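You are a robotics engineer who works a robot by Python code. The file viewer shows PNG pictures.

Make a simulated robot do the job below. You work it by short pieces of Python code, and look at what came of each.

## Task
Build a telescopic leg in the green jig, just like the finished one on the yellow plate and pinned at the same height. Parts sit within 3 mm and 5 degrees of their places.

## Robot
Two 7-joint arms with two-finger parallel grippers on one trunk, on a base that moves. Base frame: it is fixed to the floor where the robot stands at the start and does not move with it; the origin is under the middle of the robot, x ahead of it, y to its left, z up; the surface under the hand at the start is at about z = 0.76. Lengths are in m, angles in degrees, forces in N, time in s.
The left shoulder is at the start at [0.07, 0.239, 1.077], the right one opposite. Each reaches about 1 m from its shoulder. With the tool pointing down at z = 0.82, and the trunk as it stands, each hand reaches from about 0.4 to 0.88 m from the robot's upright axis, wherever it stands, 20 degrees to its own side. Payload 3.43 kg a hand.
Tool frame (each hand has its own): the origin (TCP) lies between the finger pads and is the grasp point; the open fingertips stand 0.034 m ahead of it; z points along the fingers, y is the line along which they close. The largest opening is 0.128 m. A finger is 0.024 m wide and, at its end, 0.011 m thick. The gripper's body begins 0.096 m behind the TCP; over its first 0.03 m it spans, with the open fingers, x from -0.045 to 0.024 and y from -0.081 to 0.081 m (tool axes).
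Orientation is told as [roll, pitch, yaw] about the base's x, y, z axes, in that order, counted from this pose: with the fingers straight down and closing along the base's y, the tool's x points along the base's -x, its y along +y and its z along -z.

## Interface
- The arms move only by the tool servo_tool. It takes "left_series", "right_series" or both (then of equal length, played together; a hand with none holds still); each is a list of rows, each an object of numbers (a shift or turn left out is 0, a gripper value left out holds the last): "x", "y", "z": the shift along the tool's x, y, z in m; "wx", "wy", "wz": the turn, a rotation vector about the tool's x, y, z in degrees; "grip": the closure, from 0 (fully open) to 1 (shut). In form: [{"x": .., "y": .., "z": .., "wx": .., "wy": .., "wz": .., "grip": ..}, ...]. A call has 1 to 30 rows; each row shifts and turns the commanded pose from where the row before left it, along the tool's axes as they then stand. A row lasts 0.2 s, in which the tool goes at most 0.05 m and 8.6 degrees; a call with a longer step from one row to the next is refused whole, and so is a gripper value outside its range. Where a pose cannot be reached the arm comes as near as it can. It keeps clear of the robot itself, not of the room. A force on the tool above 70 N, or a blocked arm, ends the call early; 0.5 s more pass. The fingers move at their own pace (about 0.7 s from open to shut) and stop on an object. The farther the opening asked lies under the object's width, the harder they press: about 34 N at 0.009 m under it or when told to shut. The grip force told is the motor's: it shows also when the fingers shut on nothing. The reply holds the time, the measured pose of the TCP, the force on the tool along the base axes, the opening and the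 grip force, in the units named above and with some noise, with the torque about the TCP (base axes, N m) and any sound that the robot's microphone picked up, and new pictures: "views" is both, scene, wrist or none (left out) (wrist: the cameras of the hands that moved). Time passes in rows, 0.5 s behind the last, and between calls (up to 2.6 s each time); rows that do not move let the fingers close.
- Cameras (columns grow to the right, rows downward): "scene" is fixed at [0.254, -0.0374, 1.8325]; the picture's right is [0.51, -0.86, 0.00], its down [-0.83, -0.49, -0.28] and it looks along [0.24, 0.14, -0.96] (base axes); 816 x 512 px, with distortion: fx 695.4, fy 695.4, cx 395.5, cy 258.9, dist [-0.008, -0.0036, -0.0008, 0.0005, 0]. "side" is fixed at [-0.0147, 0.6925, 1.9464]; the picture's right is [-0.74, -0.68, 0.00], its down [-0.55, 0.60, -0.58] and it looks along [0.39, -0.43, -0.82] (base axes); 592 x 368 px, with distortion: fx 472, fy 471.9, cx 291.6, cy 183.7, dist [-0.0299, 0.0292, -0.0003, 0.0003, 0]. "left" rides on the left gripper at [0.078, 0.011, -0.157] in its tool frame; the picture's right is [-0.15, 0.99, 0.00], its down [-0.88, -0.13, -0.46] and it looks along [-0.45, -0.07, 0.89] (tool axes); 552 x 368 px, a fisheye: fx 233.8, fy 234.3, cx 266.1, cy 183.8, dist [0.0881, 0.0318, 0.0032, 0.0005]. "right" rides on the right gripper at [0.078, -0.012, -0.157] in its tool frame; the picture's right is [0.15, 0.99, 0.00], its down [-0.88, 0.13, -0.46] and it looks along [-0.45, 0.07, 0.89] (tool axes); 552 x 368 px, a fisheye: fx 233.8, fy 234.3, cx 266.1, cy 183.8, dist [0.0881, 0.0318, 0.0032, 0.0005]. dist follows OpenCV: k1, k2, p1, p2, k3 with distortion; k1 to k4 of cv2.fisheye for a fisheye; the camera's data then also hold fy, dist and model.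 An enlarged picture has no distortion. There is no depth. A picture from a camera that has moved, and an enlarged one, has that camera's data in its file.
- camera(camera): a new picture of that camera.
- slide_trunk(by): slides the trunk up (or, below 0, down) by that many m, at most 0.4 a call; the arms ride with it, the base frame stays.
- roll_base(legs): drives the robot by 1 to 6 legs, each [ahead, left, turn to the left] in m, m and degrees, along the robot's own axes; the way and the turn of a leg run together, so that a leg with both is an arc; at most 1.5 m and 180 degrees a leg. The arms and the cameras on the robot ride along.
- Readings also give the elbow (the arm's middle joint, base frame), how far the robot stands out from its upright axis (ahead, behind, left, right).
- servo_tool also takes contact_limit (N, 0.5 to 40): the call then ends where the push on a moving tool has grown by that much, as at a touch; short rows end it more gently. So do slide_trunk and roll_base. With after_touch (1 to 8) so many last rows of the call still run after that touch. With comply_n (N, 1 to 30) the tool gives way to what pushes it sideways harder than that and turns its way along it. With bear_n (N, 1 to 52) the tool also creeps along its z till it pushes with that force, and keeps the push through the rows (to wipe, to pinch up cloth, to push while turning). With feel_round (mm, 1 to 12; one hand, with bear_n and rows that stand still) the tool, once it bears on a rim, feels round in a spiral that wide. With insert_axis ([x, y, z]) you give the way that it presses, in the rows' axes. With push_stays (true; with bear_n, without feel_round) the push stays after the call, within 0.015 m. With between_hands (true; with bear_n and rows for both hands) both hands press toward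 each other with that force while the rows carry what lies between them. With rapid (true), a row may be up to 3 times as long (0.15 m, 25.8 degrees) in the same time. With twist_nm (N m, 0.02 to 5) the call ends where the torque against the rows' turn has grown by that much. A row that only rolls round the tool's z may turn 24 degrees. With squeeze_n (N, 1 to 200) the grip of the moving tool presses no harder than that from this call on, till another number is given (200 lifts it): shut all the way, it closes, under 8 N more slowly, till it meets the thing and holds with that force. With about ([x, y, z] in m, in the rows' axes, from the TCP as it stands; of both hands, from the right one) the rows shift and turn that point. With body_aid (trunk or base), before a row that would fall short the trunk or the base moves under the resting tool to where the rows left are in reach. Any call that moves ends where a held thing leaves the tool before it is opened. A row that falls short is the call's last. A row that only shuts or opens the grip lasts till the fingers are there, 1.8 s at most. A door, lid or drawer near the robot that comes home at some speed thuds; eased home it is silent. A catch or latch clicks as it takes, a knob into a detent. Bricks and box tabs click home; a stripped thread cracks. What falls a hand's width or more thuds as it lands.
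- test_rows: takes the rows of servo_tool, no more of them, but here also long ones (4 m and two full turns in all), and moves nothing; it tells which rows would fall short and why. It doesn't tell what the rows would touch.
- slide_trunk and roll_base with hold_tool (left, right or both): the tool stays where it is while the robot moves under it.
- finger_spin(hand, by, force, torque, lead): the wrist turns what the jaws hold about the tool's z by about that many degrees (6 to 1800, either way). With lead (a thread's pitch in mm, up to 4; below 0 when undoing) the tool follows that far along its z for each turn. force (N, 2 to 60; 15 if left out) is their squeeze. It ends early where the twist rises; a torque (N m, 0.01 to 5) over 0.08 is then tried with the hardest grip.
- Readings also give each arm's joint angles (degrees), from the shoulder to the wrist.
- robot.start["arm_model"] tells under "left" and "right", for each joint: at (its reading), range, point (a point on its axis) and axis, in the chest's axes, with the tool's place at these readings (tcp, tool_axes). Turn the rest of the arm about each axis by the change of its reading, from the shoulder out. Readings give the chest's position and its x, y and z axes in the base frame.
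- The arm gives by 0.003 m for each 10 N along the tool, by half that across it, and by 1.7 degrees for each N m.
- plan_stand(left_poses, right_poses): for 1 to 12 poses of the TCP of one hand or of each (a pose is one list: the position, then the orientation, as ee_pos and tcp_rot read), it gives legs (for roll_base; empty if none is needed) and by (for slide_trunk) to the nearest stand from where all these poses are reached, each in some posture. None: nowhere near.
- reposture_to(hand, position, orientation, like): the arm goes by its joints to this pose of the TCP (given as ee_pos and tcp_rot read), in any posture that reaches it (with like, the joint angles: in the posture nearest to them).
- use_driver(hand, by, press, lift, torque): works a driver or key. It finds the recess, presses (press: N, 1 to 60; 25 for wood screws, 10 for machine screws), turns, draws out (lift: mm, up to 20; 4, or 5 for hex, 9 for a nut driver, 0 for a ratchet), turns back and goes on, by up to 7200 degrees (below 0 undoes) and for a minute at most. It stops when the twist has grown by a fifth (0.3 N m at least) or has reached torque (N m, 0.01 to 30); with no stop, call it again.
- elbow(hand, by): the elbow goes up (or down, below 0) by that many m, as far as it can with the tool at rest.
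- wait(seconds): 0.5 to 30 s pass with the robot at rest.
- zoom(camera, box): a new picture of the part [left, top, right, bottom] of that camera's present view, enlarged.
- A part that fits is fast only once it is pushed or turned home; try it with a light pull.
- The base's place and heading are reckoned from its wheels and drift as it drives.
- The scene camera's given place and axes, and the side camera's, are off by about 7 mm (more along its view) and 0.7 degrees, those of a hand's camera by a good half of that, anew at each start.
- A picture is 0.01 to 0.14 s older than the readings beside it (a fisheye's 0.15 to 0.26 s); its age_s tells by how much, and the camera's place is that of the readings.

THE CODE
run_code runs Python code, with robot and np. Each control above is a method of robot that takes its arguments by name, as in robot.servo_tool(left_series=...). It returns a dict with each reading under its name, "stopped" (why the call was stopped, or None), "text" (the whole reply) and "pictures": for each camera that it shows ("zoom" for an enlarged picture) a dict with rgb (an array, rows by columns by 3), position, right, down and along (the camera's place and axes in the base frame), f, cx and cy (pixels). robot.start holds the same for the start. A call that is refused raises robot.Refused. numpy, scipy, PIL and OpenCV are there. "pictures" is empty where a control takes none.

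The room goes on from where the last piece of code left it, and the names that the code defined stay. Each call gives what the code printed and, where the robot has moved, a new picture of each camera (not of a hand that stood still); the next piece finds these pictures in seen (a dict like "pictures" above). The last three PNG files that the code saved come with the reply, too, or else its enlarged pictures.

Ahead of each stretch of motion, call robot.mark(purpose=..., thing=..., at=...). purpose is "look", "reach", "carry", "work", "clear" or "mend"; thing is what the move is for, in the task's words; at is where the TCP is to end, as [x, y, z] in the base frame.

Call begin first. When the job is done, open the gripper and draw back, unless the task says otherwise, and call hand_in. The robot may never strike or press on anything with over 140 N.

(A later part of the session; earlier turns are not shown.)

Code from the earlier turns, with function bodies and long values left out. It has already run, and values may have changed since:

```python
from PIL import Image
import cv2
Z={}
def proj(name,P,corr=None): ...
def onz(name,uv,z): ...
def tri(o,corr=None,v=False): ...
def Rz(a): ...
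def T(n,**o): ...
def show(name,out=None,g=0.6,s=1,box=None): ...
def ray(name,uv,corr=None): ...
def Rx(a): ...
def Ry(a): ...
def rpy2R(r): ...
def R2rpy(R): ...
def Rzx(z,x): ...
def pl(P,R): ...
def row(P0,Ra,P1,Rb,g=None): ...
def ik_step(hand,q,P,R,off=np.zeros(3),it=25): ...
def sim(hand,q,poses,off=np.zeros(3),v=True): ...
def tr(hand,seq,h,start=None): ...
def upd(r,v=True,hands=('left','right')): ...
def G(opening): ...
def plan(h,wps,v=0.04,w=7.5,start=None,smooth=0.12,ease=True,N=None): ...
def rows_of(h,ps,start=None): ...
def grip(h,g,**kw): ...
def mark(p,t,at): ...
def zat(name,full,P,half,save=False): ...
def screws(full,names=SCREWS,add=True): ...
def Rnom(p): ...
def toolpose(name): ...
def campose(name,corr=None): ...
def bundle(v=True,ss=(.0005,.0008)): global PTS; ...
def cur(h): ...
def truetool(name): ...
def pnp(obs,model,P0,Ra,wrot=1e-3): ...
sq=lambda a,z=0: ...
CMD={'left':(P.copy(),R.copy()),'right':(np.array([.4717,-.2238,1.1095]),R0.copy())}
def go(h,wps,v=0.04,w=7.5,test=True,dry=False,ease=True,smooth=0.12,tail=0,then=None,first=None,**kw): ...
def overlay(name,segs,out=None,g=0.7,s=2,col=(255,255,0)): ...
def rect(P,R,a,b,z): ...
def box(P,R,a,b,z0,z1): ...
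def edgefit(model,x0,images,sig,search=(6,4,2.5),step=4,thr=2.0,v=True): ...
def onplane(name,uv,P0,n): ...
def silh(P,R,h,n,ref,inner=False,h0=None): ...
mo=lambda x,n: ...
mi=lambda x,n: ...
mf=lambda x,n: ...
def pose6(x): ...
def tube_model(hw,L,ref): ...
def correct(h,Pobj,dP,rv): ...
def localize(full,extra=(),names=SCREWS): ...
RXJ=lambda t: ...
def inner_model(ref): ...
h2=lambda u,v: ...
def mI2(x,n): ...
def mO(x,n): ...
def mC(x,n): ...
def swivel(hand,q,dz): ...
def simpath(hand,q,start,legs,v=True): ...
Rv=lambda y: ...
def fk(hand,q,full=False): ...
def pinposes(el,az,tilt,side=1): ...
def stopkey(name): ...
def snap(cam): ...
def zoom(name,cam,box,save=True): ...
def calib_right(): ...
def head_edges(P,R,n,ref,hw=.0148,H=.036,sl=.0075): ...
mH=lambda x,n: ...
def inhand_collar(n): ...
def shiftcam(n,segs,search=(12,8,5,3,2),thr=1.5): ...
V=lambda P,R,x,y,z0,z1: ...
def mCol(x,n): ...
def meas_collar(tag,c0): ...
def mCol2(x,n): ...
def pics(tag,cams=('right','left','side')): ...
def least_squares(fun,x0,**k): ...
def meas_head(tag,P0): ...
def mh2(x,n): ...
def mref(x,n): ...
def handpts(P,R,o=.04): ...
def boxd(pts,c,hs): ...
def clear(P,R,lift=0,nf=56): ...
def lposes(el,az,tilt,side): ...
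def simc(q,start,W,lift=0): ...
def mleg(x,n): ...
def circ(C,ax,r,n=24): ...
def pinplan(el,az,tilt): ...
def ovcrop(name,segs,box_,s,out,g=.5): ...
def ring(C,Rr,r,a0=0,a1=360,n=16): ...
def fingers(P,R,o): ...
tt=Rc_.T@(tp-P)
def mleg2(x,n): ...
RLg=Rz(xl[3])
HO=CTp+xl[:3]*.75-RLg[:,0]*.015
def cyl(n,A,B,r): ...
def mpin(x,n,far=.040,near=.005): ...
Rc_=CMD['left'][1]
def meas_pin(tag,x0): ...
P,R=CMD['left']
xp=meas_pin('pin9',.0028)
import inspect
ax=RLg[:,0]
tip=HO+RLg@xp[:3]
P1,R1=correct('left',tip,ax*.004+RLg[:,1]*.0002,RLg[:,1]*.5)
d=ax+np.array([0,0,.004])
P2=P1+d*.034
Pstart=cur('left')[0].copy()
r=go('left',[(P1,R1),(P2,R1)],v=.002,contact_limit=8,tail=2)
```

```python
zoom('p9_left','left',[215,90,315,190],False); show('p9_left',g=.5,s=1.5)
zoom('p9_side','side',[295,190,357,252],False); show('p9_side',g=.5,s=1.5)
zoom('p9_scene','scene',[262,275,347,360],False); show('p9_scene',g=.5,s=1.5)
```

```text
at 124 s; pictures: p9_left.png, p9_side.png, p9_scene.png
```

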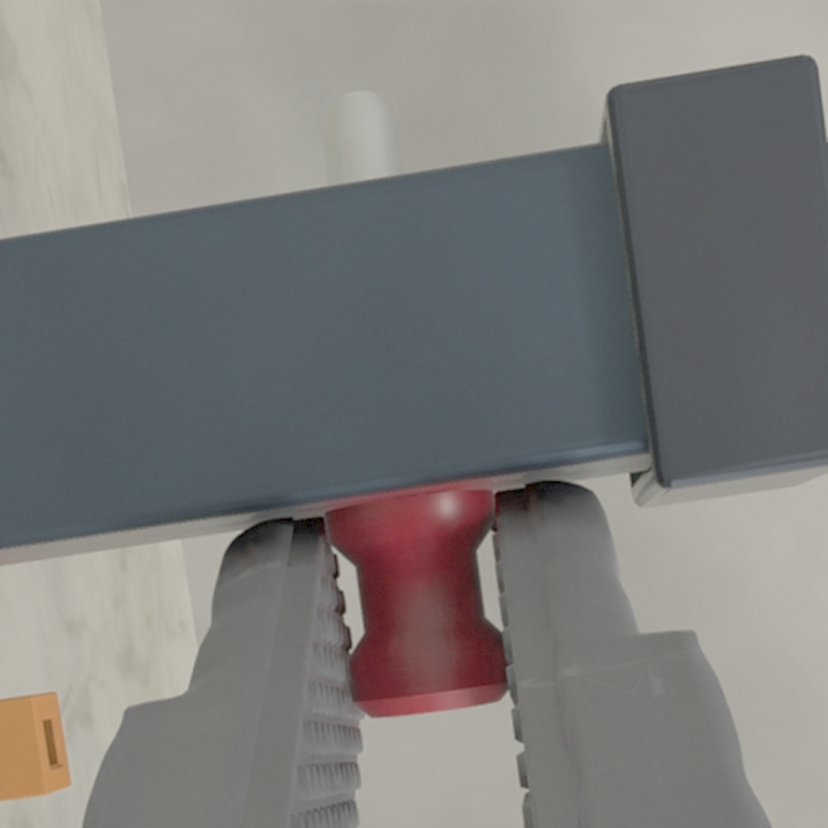

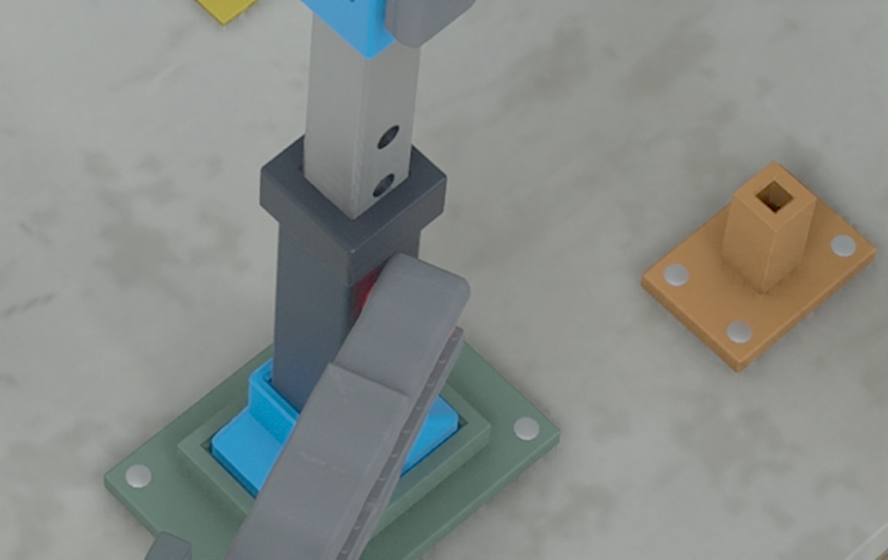

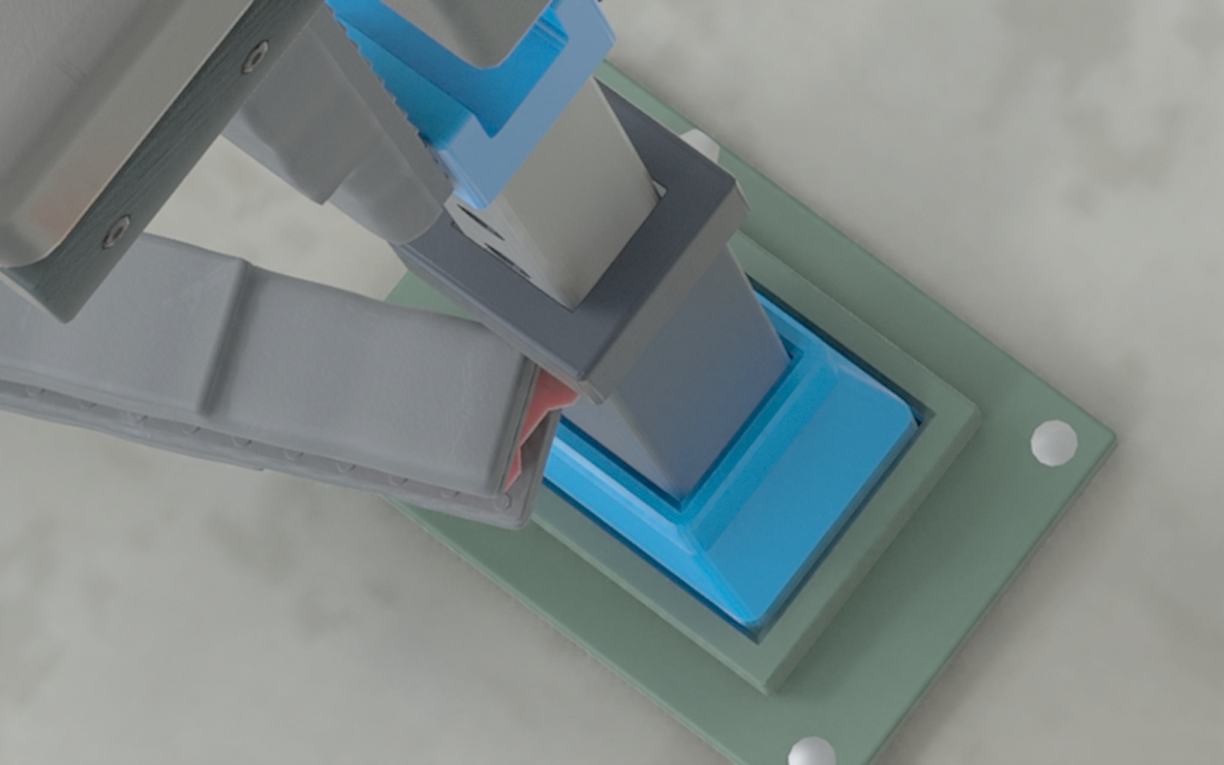

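```python
P3=CMD['left'][0]+ax*.007
mark('work','red pin',P3)
Pb=cur('left')[0].copy()
r=go('left',[(P3,CMD['left'][1])],v=.0007,contact_limit=12,tail=3,ease=False)
print((cur('left')[0]-Pb)@RLg, r['right_contact_force'], r['right_ee_pos'], r.get('heard'))
zoom('p10_left','left',[215,90,315,190],False); show('p10_left',g=.5,s=1.5)
zoom('p10_side','side',[295,190,357,252],False); show('p10_side',g=.5,s=1.5)
zoom('p10_scene','scene',[262,275,347,360],False); show('p10_scene',g=.5,s=1.5)
```

```text
time_s: 127.2
left_ee_pos: [0.3363, 0.2132, 0.8911]
left_tcp_rot: [89.9, 0.2, -164.2]
left_contact_force: [-10.9, 5.0, 1.3]
left_mean force: [-11.16, 4.65, 1.85]
left_torque: [0.03, 0.11, -0.21]
left_opening: 0.0169
left_grip_force: 33.9
left_joint angles: [-11.5, 59.6, -39.1, 106.1, -14.3, 45.1, -47.6]
left_elbow: [0.0498, 0.601, 1.0898]
left joints allow a turn about the tool's z of: [170.0, -270.0]
robot x, y, heading: [0.0001, 0.0034, 0.1]
chest position: [0.003, 0.004, 1.3247]
heard: pop
rows 13 stopped None at [0.3378 0.2141 0.8919] off mm [-1.9 -0.5  4. ] deg [ 0.01  0.1  -0.38]
[ 0.0033 -0.0004  0.0007] [3.8, -0.7, -2.7] [0.3724, 0.1843, 1.068] pop
at 127 s; pictures: scene, side, p10_left.png, p10_side.png, p10_scene.png
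```

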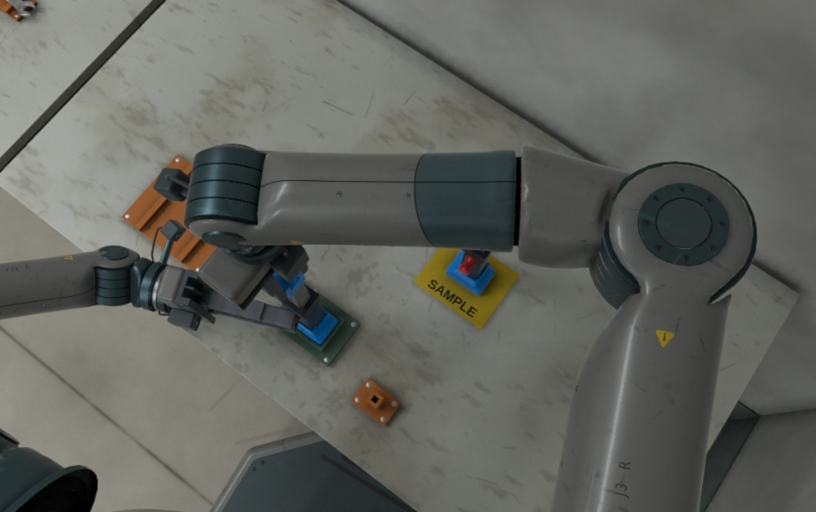

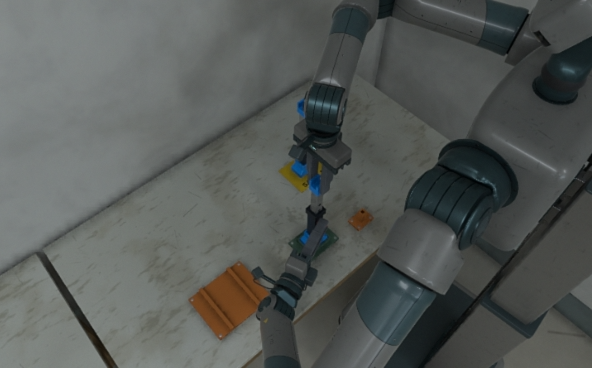

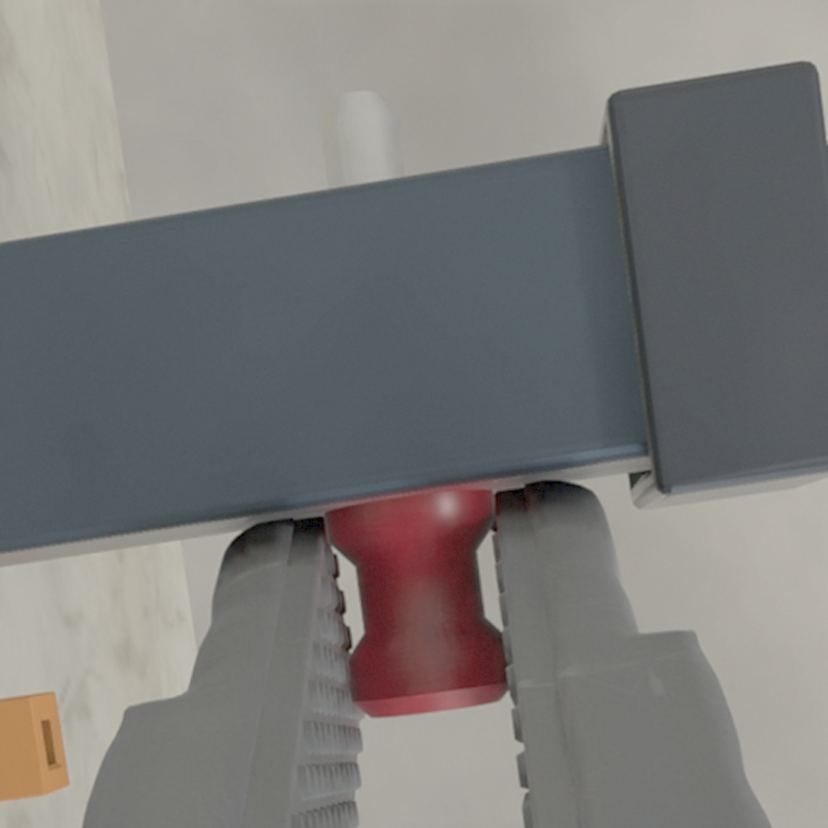

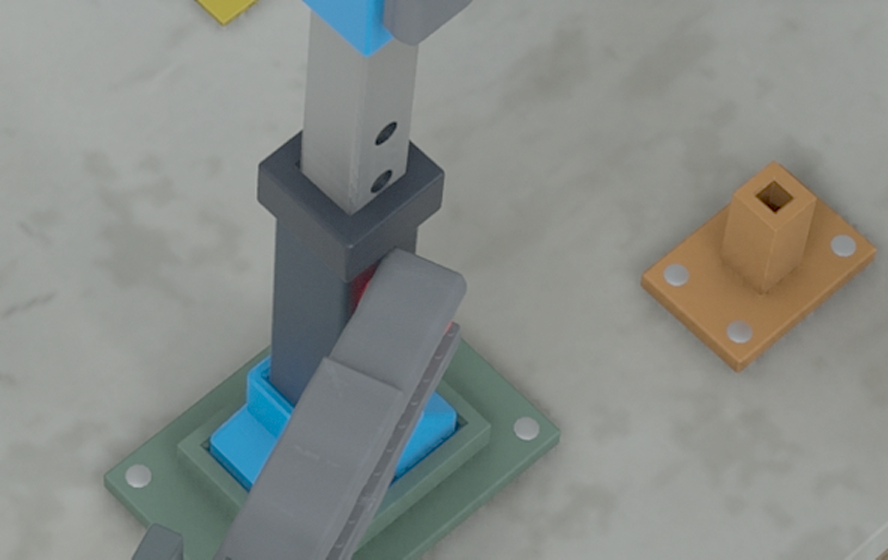

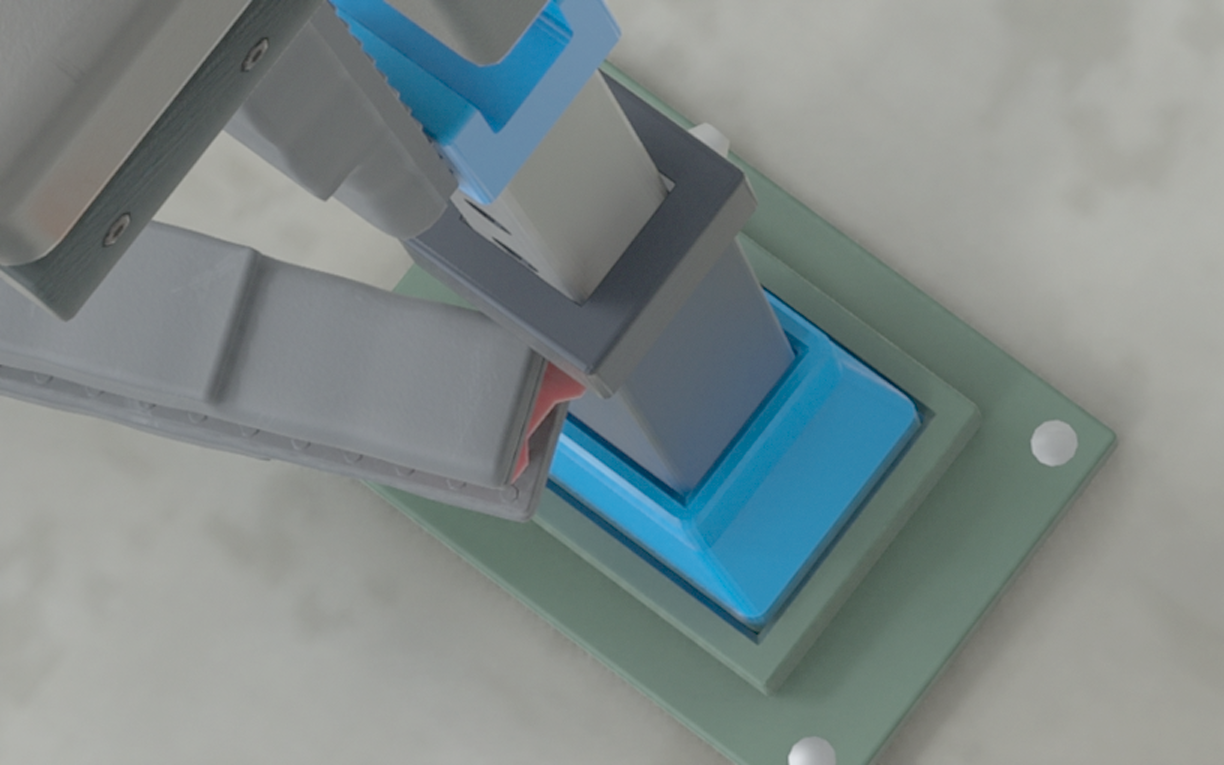

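```python
print(r['text'])
zoom('p10_foot','left',[105,100,205,200],False); show('p10_foot',g=.5,s=1.5)
zoom('p10_head','left',[385,70,465,150],False); show('p10_head',g=.5,s=1.5)
zoom('p10_r','right',[205,100,325,220],False); show('p10_r',g=.5,s=1.5)
print(list(Z.keys())[-60:])
```

```text
time_s: 127.2
left_ee_pos: [0.3363, 0.2132, 0.8911]
left_tcp_rot: [89.9, 0.2, -164.2]
left_contact_force: [-10.9, 5.0, 1.3]
left_mean force: [-11.16, 4.65, 1.85]
left_torque: [0.03, 0.11, -0.21]
left_opening: 0.0169
left_grip_force: 33.9
left_joint angles: [-11.5, 59.6, -39.1, 106.1, -14.3, 45.1, -47.6]
left_elbow: [0.0498, 0.601, 1.0898]
right_ee_pos: [0.3724, 0.1843, 1.068]
right_tcp_rot: [0.6, -0.1, -95.4]
right_contact_force: [3.8, -0.7, -2.7]
right_mean force: [4.48, -1.26, -1.97]
right_torque: [-0.04, -0.14, 0.04]
right_opening: 0.0292
right_grip_force: 33.8
right_joint angles: [93.2, -10.0, -95.7, 106.6, -89.3, 83.2, 31.8]
right_elbow: [0.4867, -0.136, 1.3465]
left joints allow a turn about the tool's z of: [170.0, -270.0]
trunk travel left (down, up): [-0.805, 0.135]
robot x, y, heading: [0.0001, 0.0034, 0.1]
stands out: [0.562, 0.299, 0.688, 0.305]
chest position: [0.003, 0.004, 1.3247]
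chest axes: [[1.0, 0.0001, -0.0019], [-0.0001, 1.0, -0.0028], [0.0019, 0.0028, 1.0]]
heard: pop
['pfr_v100_left', 'pnr_v100_left', 'pin6_left', 'pin6_scene', 'hole6_left', 'v101_right', 'pin6_side', 'v102_left', 'v103_left', 'v104_left', 'jfl_v104_left', 'jnl_v104_left', 'jfr_v104_left', 'jnr_v104_left', 'pfl_v104_left', 'pnl_v104_left', 'pfr_v104_left', 'pnr_v104_left', 'pin7_left', 'pin7_scene', 'pin7_side', 'v105_left', 'v106_left', 'v107_left', 'pin8_left', 'pin8_scene', 'pin8_side', 'jnl_v107_left', 'pfl_v107_left', 'pnl_v107_left', 'pnr_v107_left', 'jfl_v107_left', 'v108_left', 'v109_left', 'v110_left', 'pin9_left', 'pin9_scene', 'pin9_side', 'jnl_v110_left', 'pfl_v110_left', 'pnl_v110_left', 'pnr_v110_left', 'jfl_v110_left', 'v111_left', 'v112_left', 'v113_left', 'v114_left', 'p9_left', 'p9_side', 'p9_scene', 'v115_left', 'v116_left', 'v117_left', 'v118_left', 'p10_left', 'p10_side', 'p10_scene', 'p10_foot', 'p10_head', 'p10_r']
at 127 s; pictures: p10_foot.png, p10_head.png, p10_r.png
```

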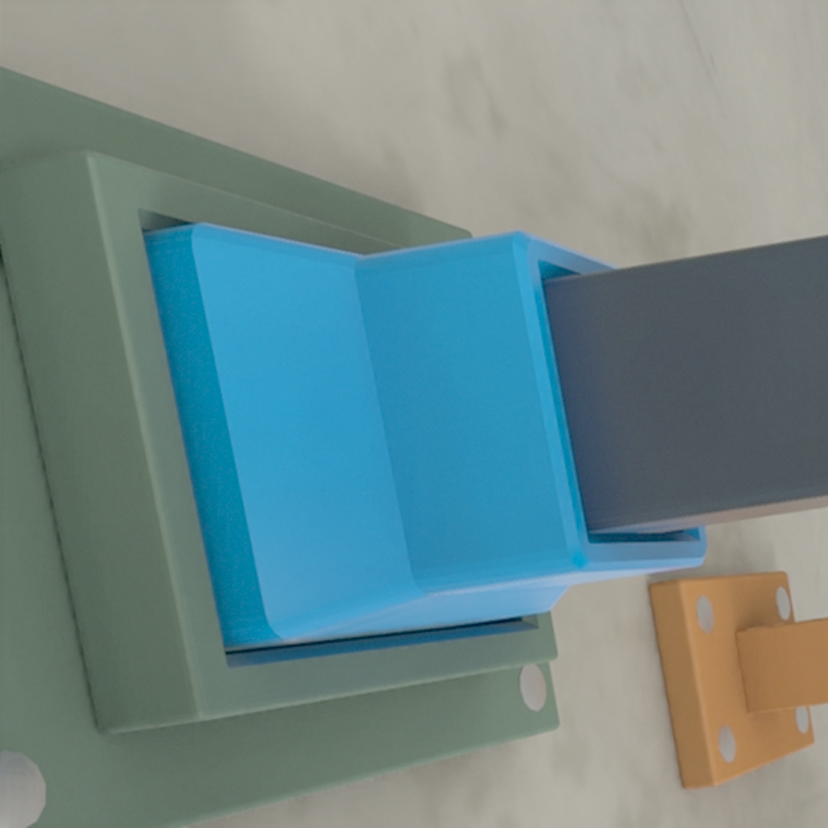

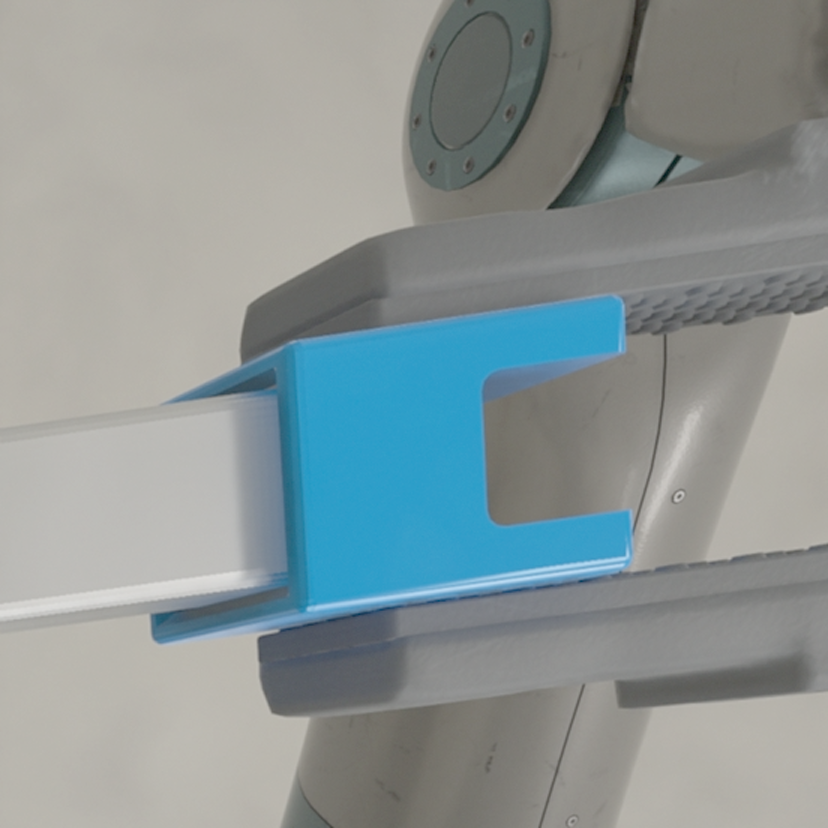

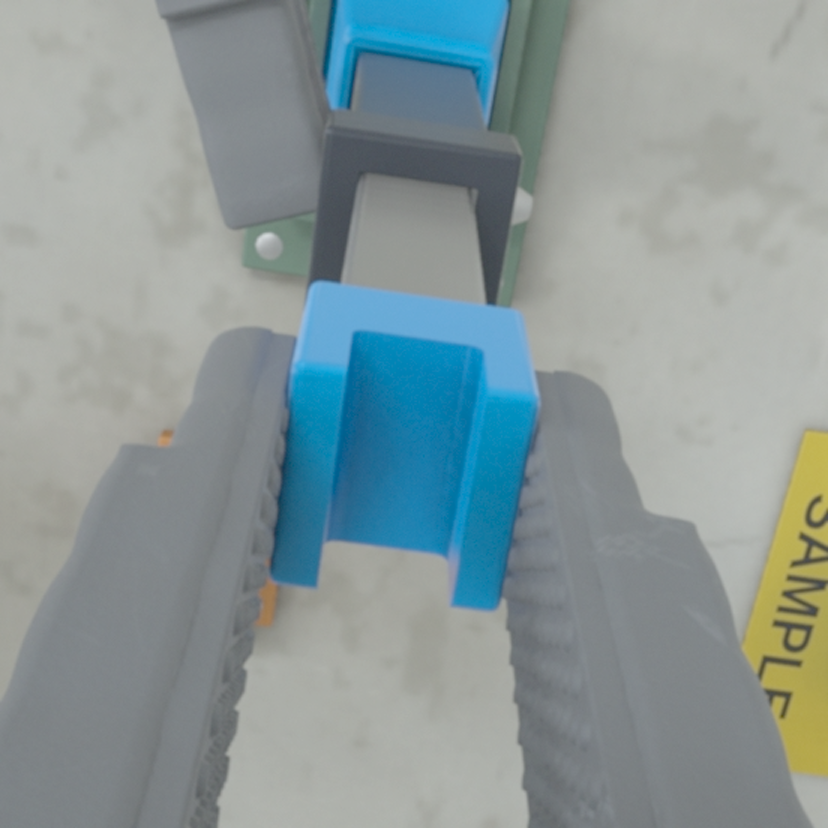

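```python
def flick(a,b,out,s=1.5):
    A=cv2.cvtColor(Z[a]['rgb'],cv2.COLOR_RGB2GRAY); B=cv2.cvtColor(Z[b]['rgb'],cv2.COLOR_RGB2GRAY)
    im=np.dstack([A,B,B]); im=(255*(im/255.)**.6).astype(np.uint8)
    im=cv2.resize(im,None,fx=s,fy=s,interpolation=cv2.INTER_CUBIC); Image.fromarray(im).save(out)
flick('p9_scene','p10_scene','f1.png'); flick('p9_side','p10_side','f2.png',2); flick('p9_left','p10_left','f3.png')
```

```text
zoom (name, cam, box, save=True)
least_squares (fun, x0, **k)
campose (name, corr=None)
proj (name, P, corr=None)
ray (name, uv, corr=None)
onz (name, uv, z)
tri (o, corr=None, v=False)
bundle (v=True, ss=(0.0005, 0.0008))
Rz (a)
T (n, **o)
show (name, out=None, g=0.6, s=1, box=None)
fk (hand, q, full=False)
Rx (a)
Ry (a)
rpy2R (r)
R2rpy (R)
Rzx (z, x)
pl (P, R)
row (P0, Ra, P1, Rb, g=None)
ik_step (hand, q, P, R, off=array([0., 0., 0.]), it=25)
sim (hand, q, poses, off=array([0., 0., 0.]), v=True)
tr (hand, seq, h, start=None)
upd (r, v=True, hands=('left', 'right'))
cur (h)
G (opening)
plan (h, wps, v=0.04, w=7.5, start=None, smooth=0.12, ease=True, N=None)
rows_of (h, ps, start=None)
go (h, wps, v=0.04, w=7.5, test=True, dry=False, ease=True, smooth=0.12, tail=0, then=None, first=None, **kw)
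grip (h, g, **kw)
mark (p, t, at)
snap (cam)
zat (name, full, P, half, save=False)
screws (full, names=['jfl', 'jnl', 'jfr', 'jnr', 'pfl', 'pnl', 'pfr', 'pnr', 'tfl', 'tnl', 'tfr', 'tnr'], add=True)
Rnom (p)
toolpose (name)
stopkey (name)
truetool (name)
pnp (obs, model, P0, Ra, wrot=0.001)
sq (a, z=0)
rect (P, R, a, b, z)
box (P, R, a, b, z0, z1)
silh (P, R, h, n, ref, inner=False, h0=None)
mo (x, n)
mi (x, n)
onplane (name, uv, P0, n)
mf (x, n)
pose6 (x)
tube_model (hw, L, ref)
mt (x, n)
correct (h, Pobj, dP, rv)
RXJ (t)
inner_model (ref)
mI (x, n)
h2 (u, v)
mI2 (x, n)
mO (x, n)
mC (x, n)
swivel (hand, q, dz)
simpath (hand, q, start, legs, v=True)
Rv (y)
pinposes (el, az, tilt, side=1)
calib_right ()
head_edges (P, R, n, ref, hw=0.0148, H=0.036, sl=0.0075)
mH (x, n)
inhand_collar (n)
mCol (x, n)
meas_collar (tag, c0)
mCol2 (x, n)
pics (tag, cams=('right', 'left', 'side'))
meas_head (tag, P0)
mh2 (x, n)
mref (x, n)
handpts (P, R, o=0.04)
boxd (pts, c, hs)
clear (P, R, lift=0, nf=56)
lposes (el, az, tilt, side)
simc (q, start, W, lift=0)
mleg (x, n)
circ (C, ax, r, n=24)
pinplan (el, az, tilt)
ovcrop (name, segs, box_, s, out, g=0.5)
fingers (P, R, o)
mleg2 (x, n)
cyl (n, A, B, r)
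mpin (x, n, far=0.04, near=0.005)
meas_pin (tag, x0)
at 127 s; pictures: f1.png, f2.png, f3.png
```

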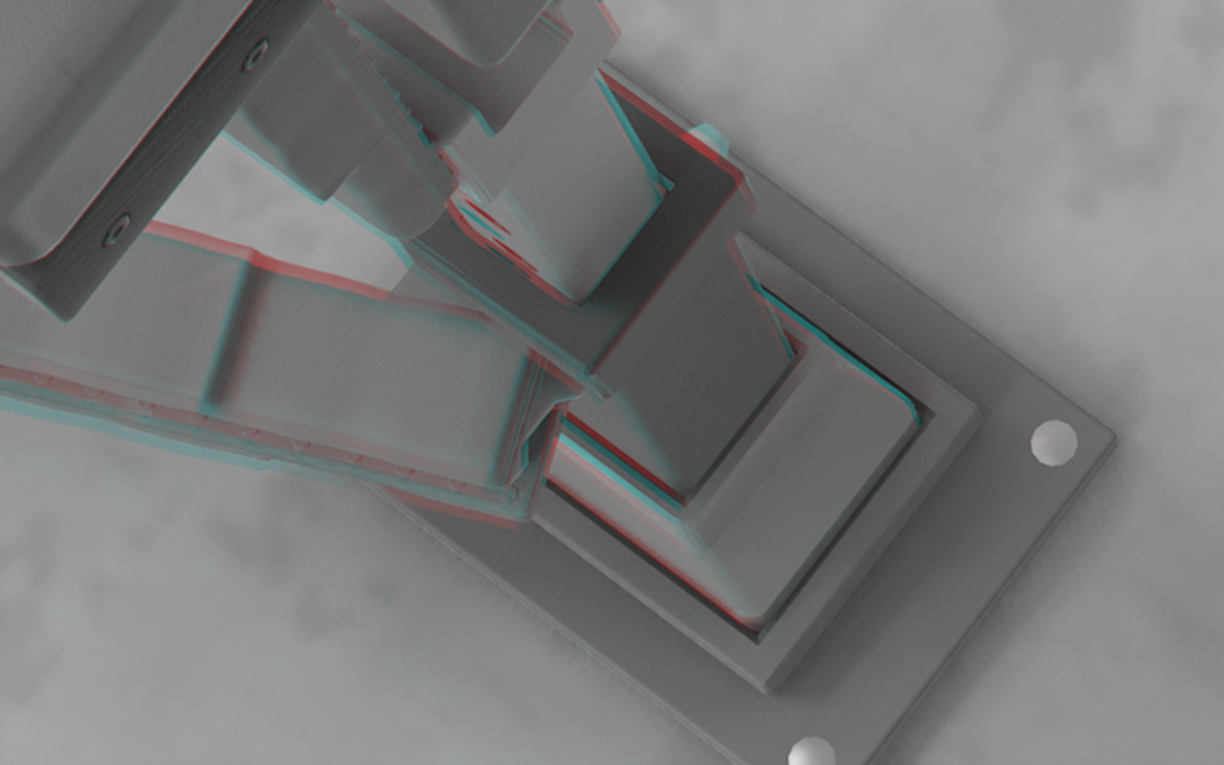

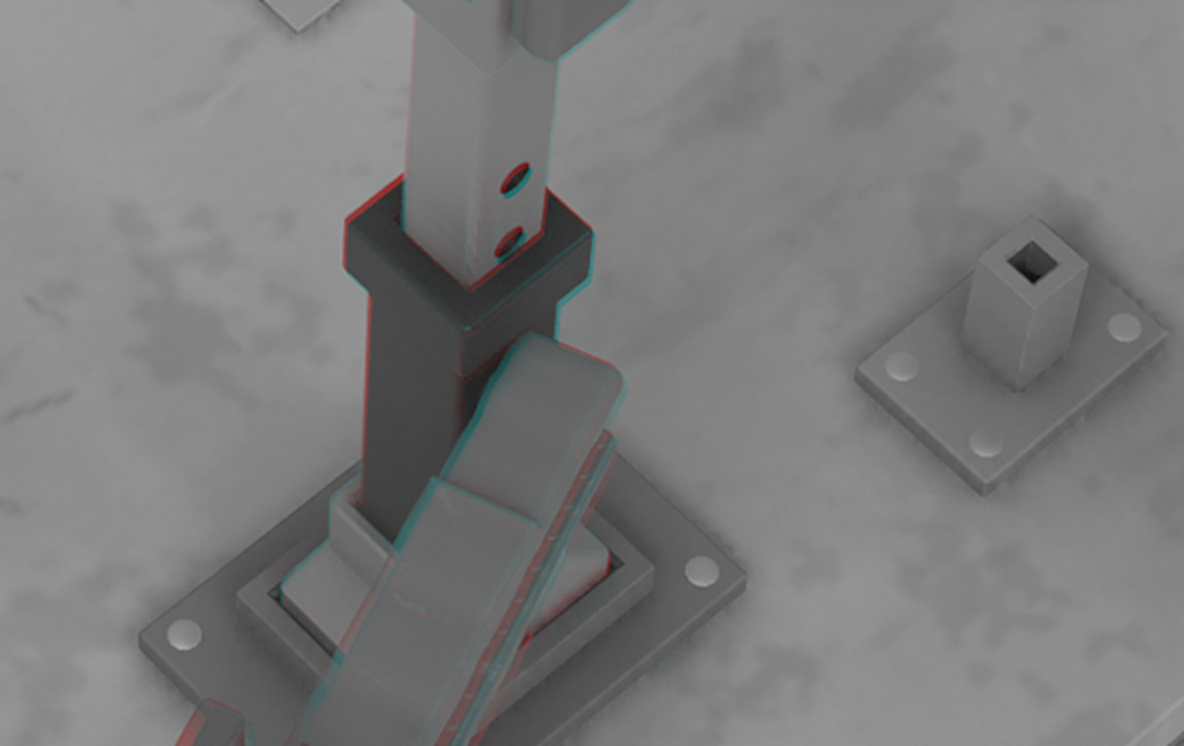

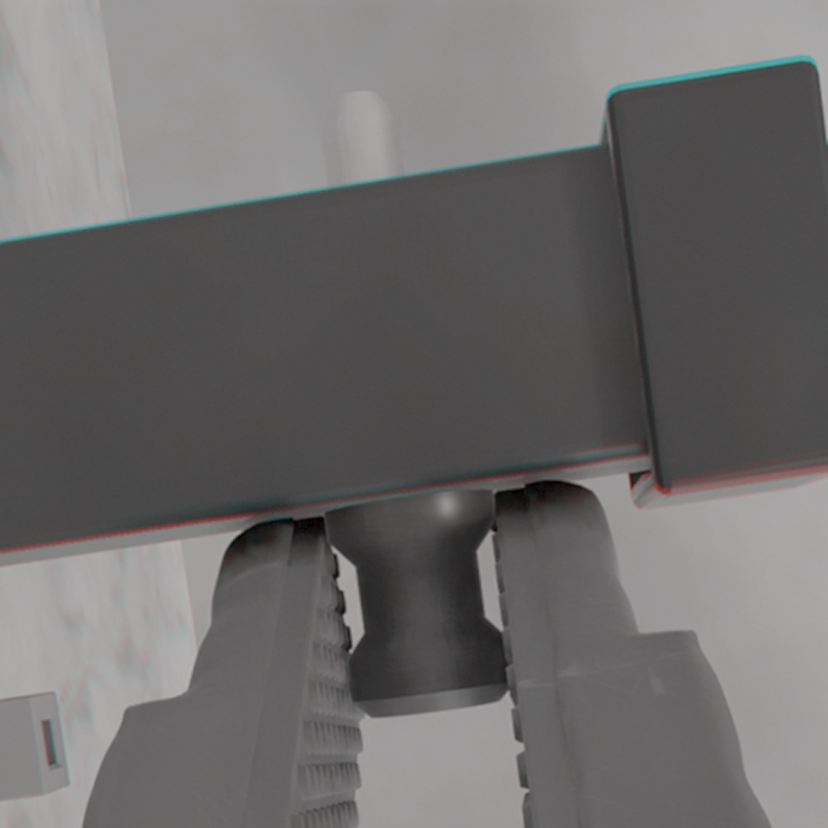

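```python
from scipy.ndimage import map_coordinates
def prof(n,a,b,rad=10):
    a=np.array(a,float); b=np.array(b,float); L=np.linalg.norm(b-a); nn=np.array([a[1]-b[1],b[0]-a[0]])/L
    ts=np.linspace(0,1,int(L)); ds=np.arange(-rad,rad+.01,.1)
    g=(a+np.outer(ts,b-a))[:,None]+ds[None,:,None]*nn
    im=cv2.GaussianBlur(Z[n]['rgb'].astype(np.float32),(0,0),.7)
    pr=np.stack([map_coordinates(im[...,c],[g[...,1],g[...,0]],order=3,mode='nearest').mean(0) for c in range(3)],-1)
    return ds,pr
def epos(n,a,b,rad=8):
    ds,pr=prof(n,a,b,rad); gr=np.linalg.norm(np.gradient(pr,axis=0),axis=1); k=gr.argmax(); m=(np.abs(ds-ds[k])<2); w=np.clip(gr[m]-gr[k]*.4,0,None)
    return (ds[m]*w).sum()/w.sum()
EL={'tube far lo':((5,241),(110,225)),'tube far mid':((150,218),(300,193)),'tube far hi':((430,173),(590,148)),'collar far':((630,88),(795,61)),
 'tube near lo':((10,561),(170,541)),'collar bottom':((614,150),(648,440)),'collar near':((680,500),(820,480)),'pin tip':((350,92),(372,91)),'knob end':((390,716),(480,706))}
def cmpE(ns,E,s=1.5,rad=7):
    for k,(a,b) in E.items():
        print(k.ljust(16),np.round([epos(n,np.array(a)/s,np.array(b)/s,rad)-epos(ns[0],np.array(a)/s,np.array(b)/s,rad) for n in ns[1:]],2))
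cmpE(['p9_left','p10_left'],EL)
print('px/mm',np.linalg.norm(proj('p9_left',HO+RLg@[.031,.015,0])-proj('p9_left',HO+RLg@[.030,.015,0])))
print([k for k in Z if k.endswith('_right') and not k.startswith(('j','p','t'))][-20:])
print([k for k in Z if k.endswith('_right')][-20:])
```

```text
tube far lo      [2.16]
tube far mid     [1.97]
tube far hi      [1.67]
collar far       [3.95]
tube near lo     [-7.2]
collar bottom    [0.37]
collar near      [-6.03]
pin tip          [-0.01]
knob end         [0.01]
px/mm 7.08942843112463
['v72_right', 'v73_right', 'v74_right', 'v75_right', 'head4_right', 'v76_right', 'v77_right', 'v78_right', 'head5_right', 'v79_right', 'v80_right', 'v81_right', 'head6_right', 'v82_right', 'v83_right', 'v84_right', 'v85_right', 'v86_right', 'v87_right', 'v101_right']
['head5_right', 'v79_right', 'v80_right', 'v81_right', 'jfl_v81_right', 'jnl_v81_right', 'jfr_v81_right', 'jnr_v81_right', 'pfl_v81_right', 'pnl_v81_right', 'pfr_v81_right', 'pnr_v81_right', 'head6_right', 'v82_right', 'v83_right', 'v84_right', 'v85_right', 'v86_right', 'v87_right', 'v101_right']
at 127 s; pictures: none, as the robot has not moved
```

```python
zoom('k10','left',[240,125,290,175],False); show('k10',g=.5,s=2)
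zoom('k10s','scene',[285,305,315,335],False); show('k10s',g=.45,s=1.5)
show('p10_left',out='k10c',g=.45,s=6,box=(140,290,420,380))
```

```text
at 127 s; pictures: k10.png, k10s.png, k10c.png
```

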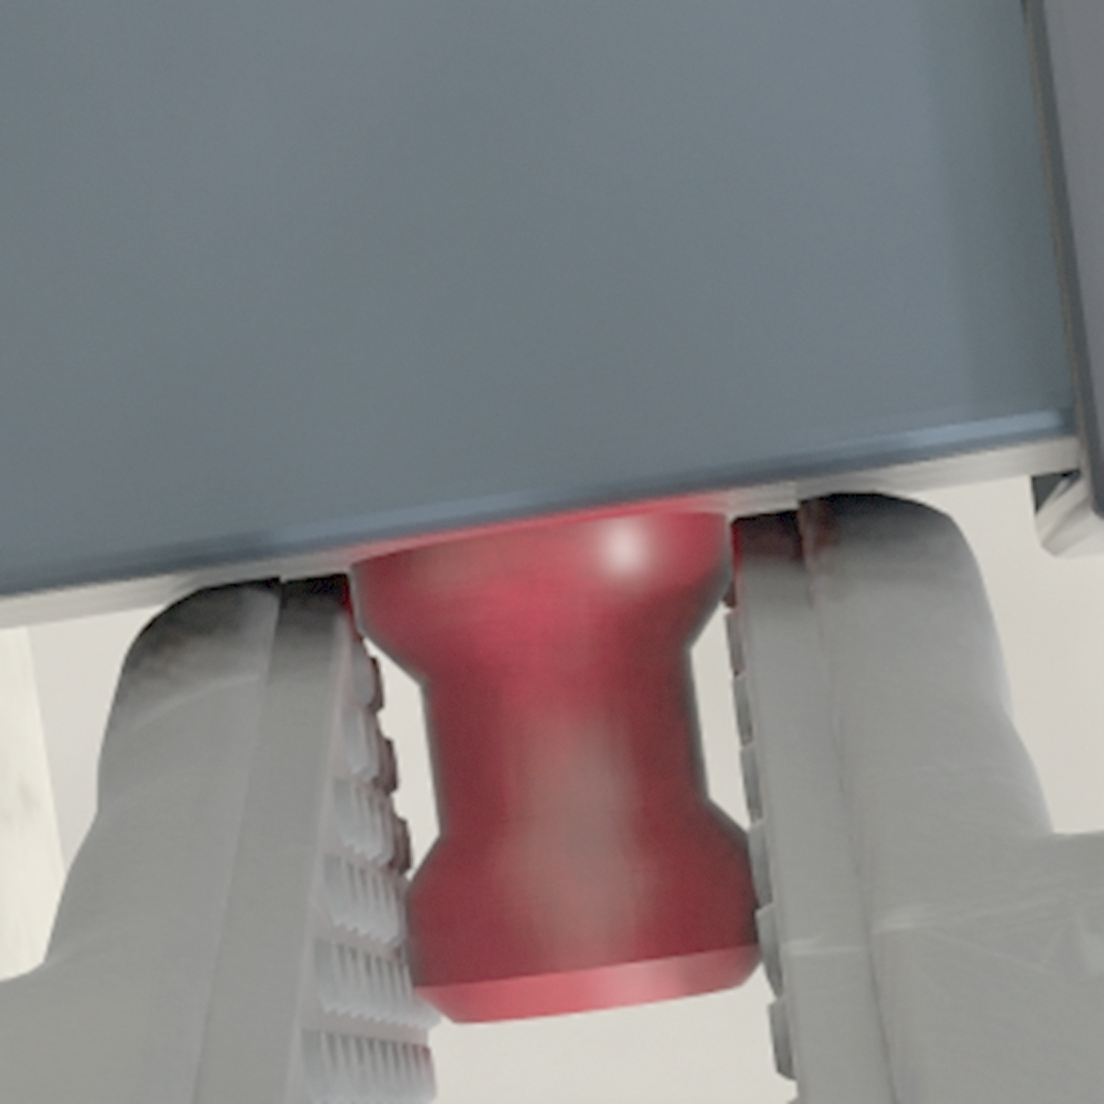

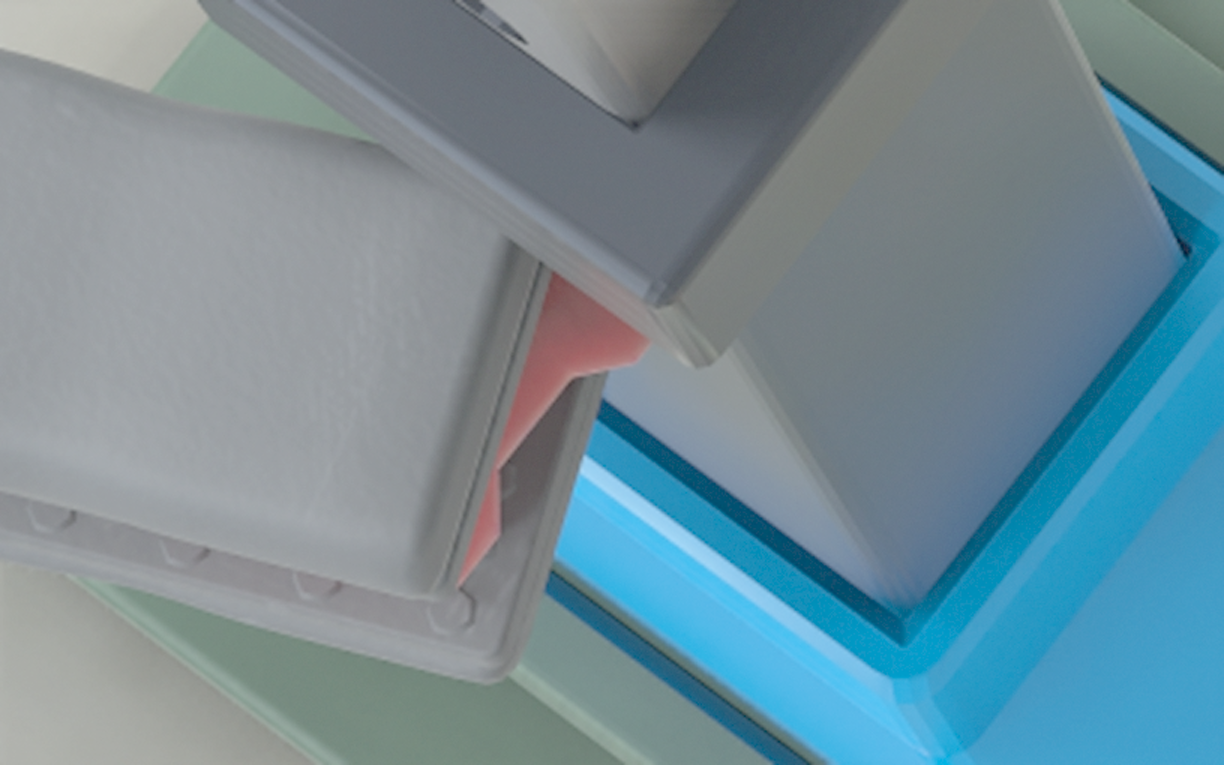

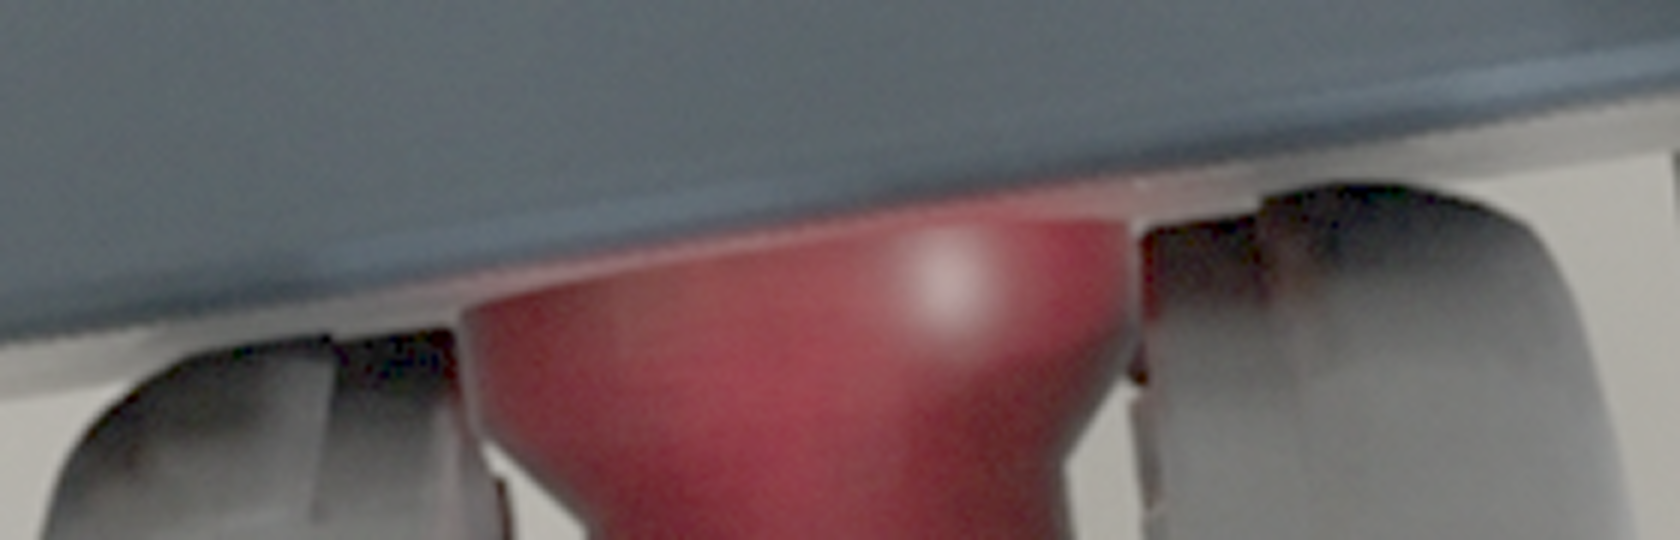

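```python
P4=CMD['left'][0]-ax*.0065
mark('work','red pin',P4)
r=go('left',[(P4,CMD['left'][1])],v=.0015,tail=3)
print((cur('left')[0]-Pb)@RLg, r['right_mean force'], r['right_ee_pos'], r.get('heard'))
def pics3(t):
    zoom(t+'_left','left',[215,90,315,190],False); zoom(t+'_side','side',[295,190,357,252],False); zoom(t+'_scene','scene',[262,275,347,360],False)
    zoom(t+'_foot','left',[105,100,205,200],False); zoom(t+'_head','left',[385,70,465,150],False); zoom(t+'_r','right',[205,100,325,220],False)
pics3('p11')
cmpE(['p9_left','p10_left','p11_left'],EL)
flick('p10_foot','p11_foot','f1.png'); flick('p10_head','p11_head','f2.png'); flick('p10_r','p11_r','f3.png')
```

```text
time_s: 129.5
left_ee_pos: [0.3368, 0.2135, 0.8907]
left_tcp_rot: [89.9, 0.5, -163.6]
left_contact_force: [0.1, 0.4, 0.0]
left_mean force: [-0.32, 0.6, -0.05]
left_torque: [-0.03, -0.01, -0.01]
left_opening: 0.0169
left_grip_force: 34.3
left_joint angles: [-12.6, 59.5, -38.4, 106.6, -13.9, 44.5, -48.6]
left_elbow: [0.046, 0.5996, 1.0887]
left joints allow a turn about the tool's z of: [170.0, -270.0]
robot x, y, heading: [0.0001, 0.0034, 0.1]
chest position: [0.0042, 0.0033, 1.3255]
heard: snap
rows 10 stopped None at [0.3352 0.2147 0.8906] off mm [ 2.  -0.5  2.7] deg [ 0.06 -0.06  0.3 ]
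[ 0.0006 -0.0001 -0.0007] [0.45, 0.17, -2.16] [0.3693, 0.1847, 1.0673] snap
tube far lo      [ 2.16 -0.83]
tube far mid     [ 1.97 -0.7 ]
tube far hi      [ 1.67 -0.5 ]
collar far       [3.95 1.41]
tube near lo     [-7.2  -0.24]
collar bottom    [0.37 1.01]
collar near      [-6.03 -7.79]
pin tip          [-0.01 -0.04]
knob end         [ 0.01 -0.02]
at 129 s; pictures: scene, side, f1.png, f2.png, f3.png
```

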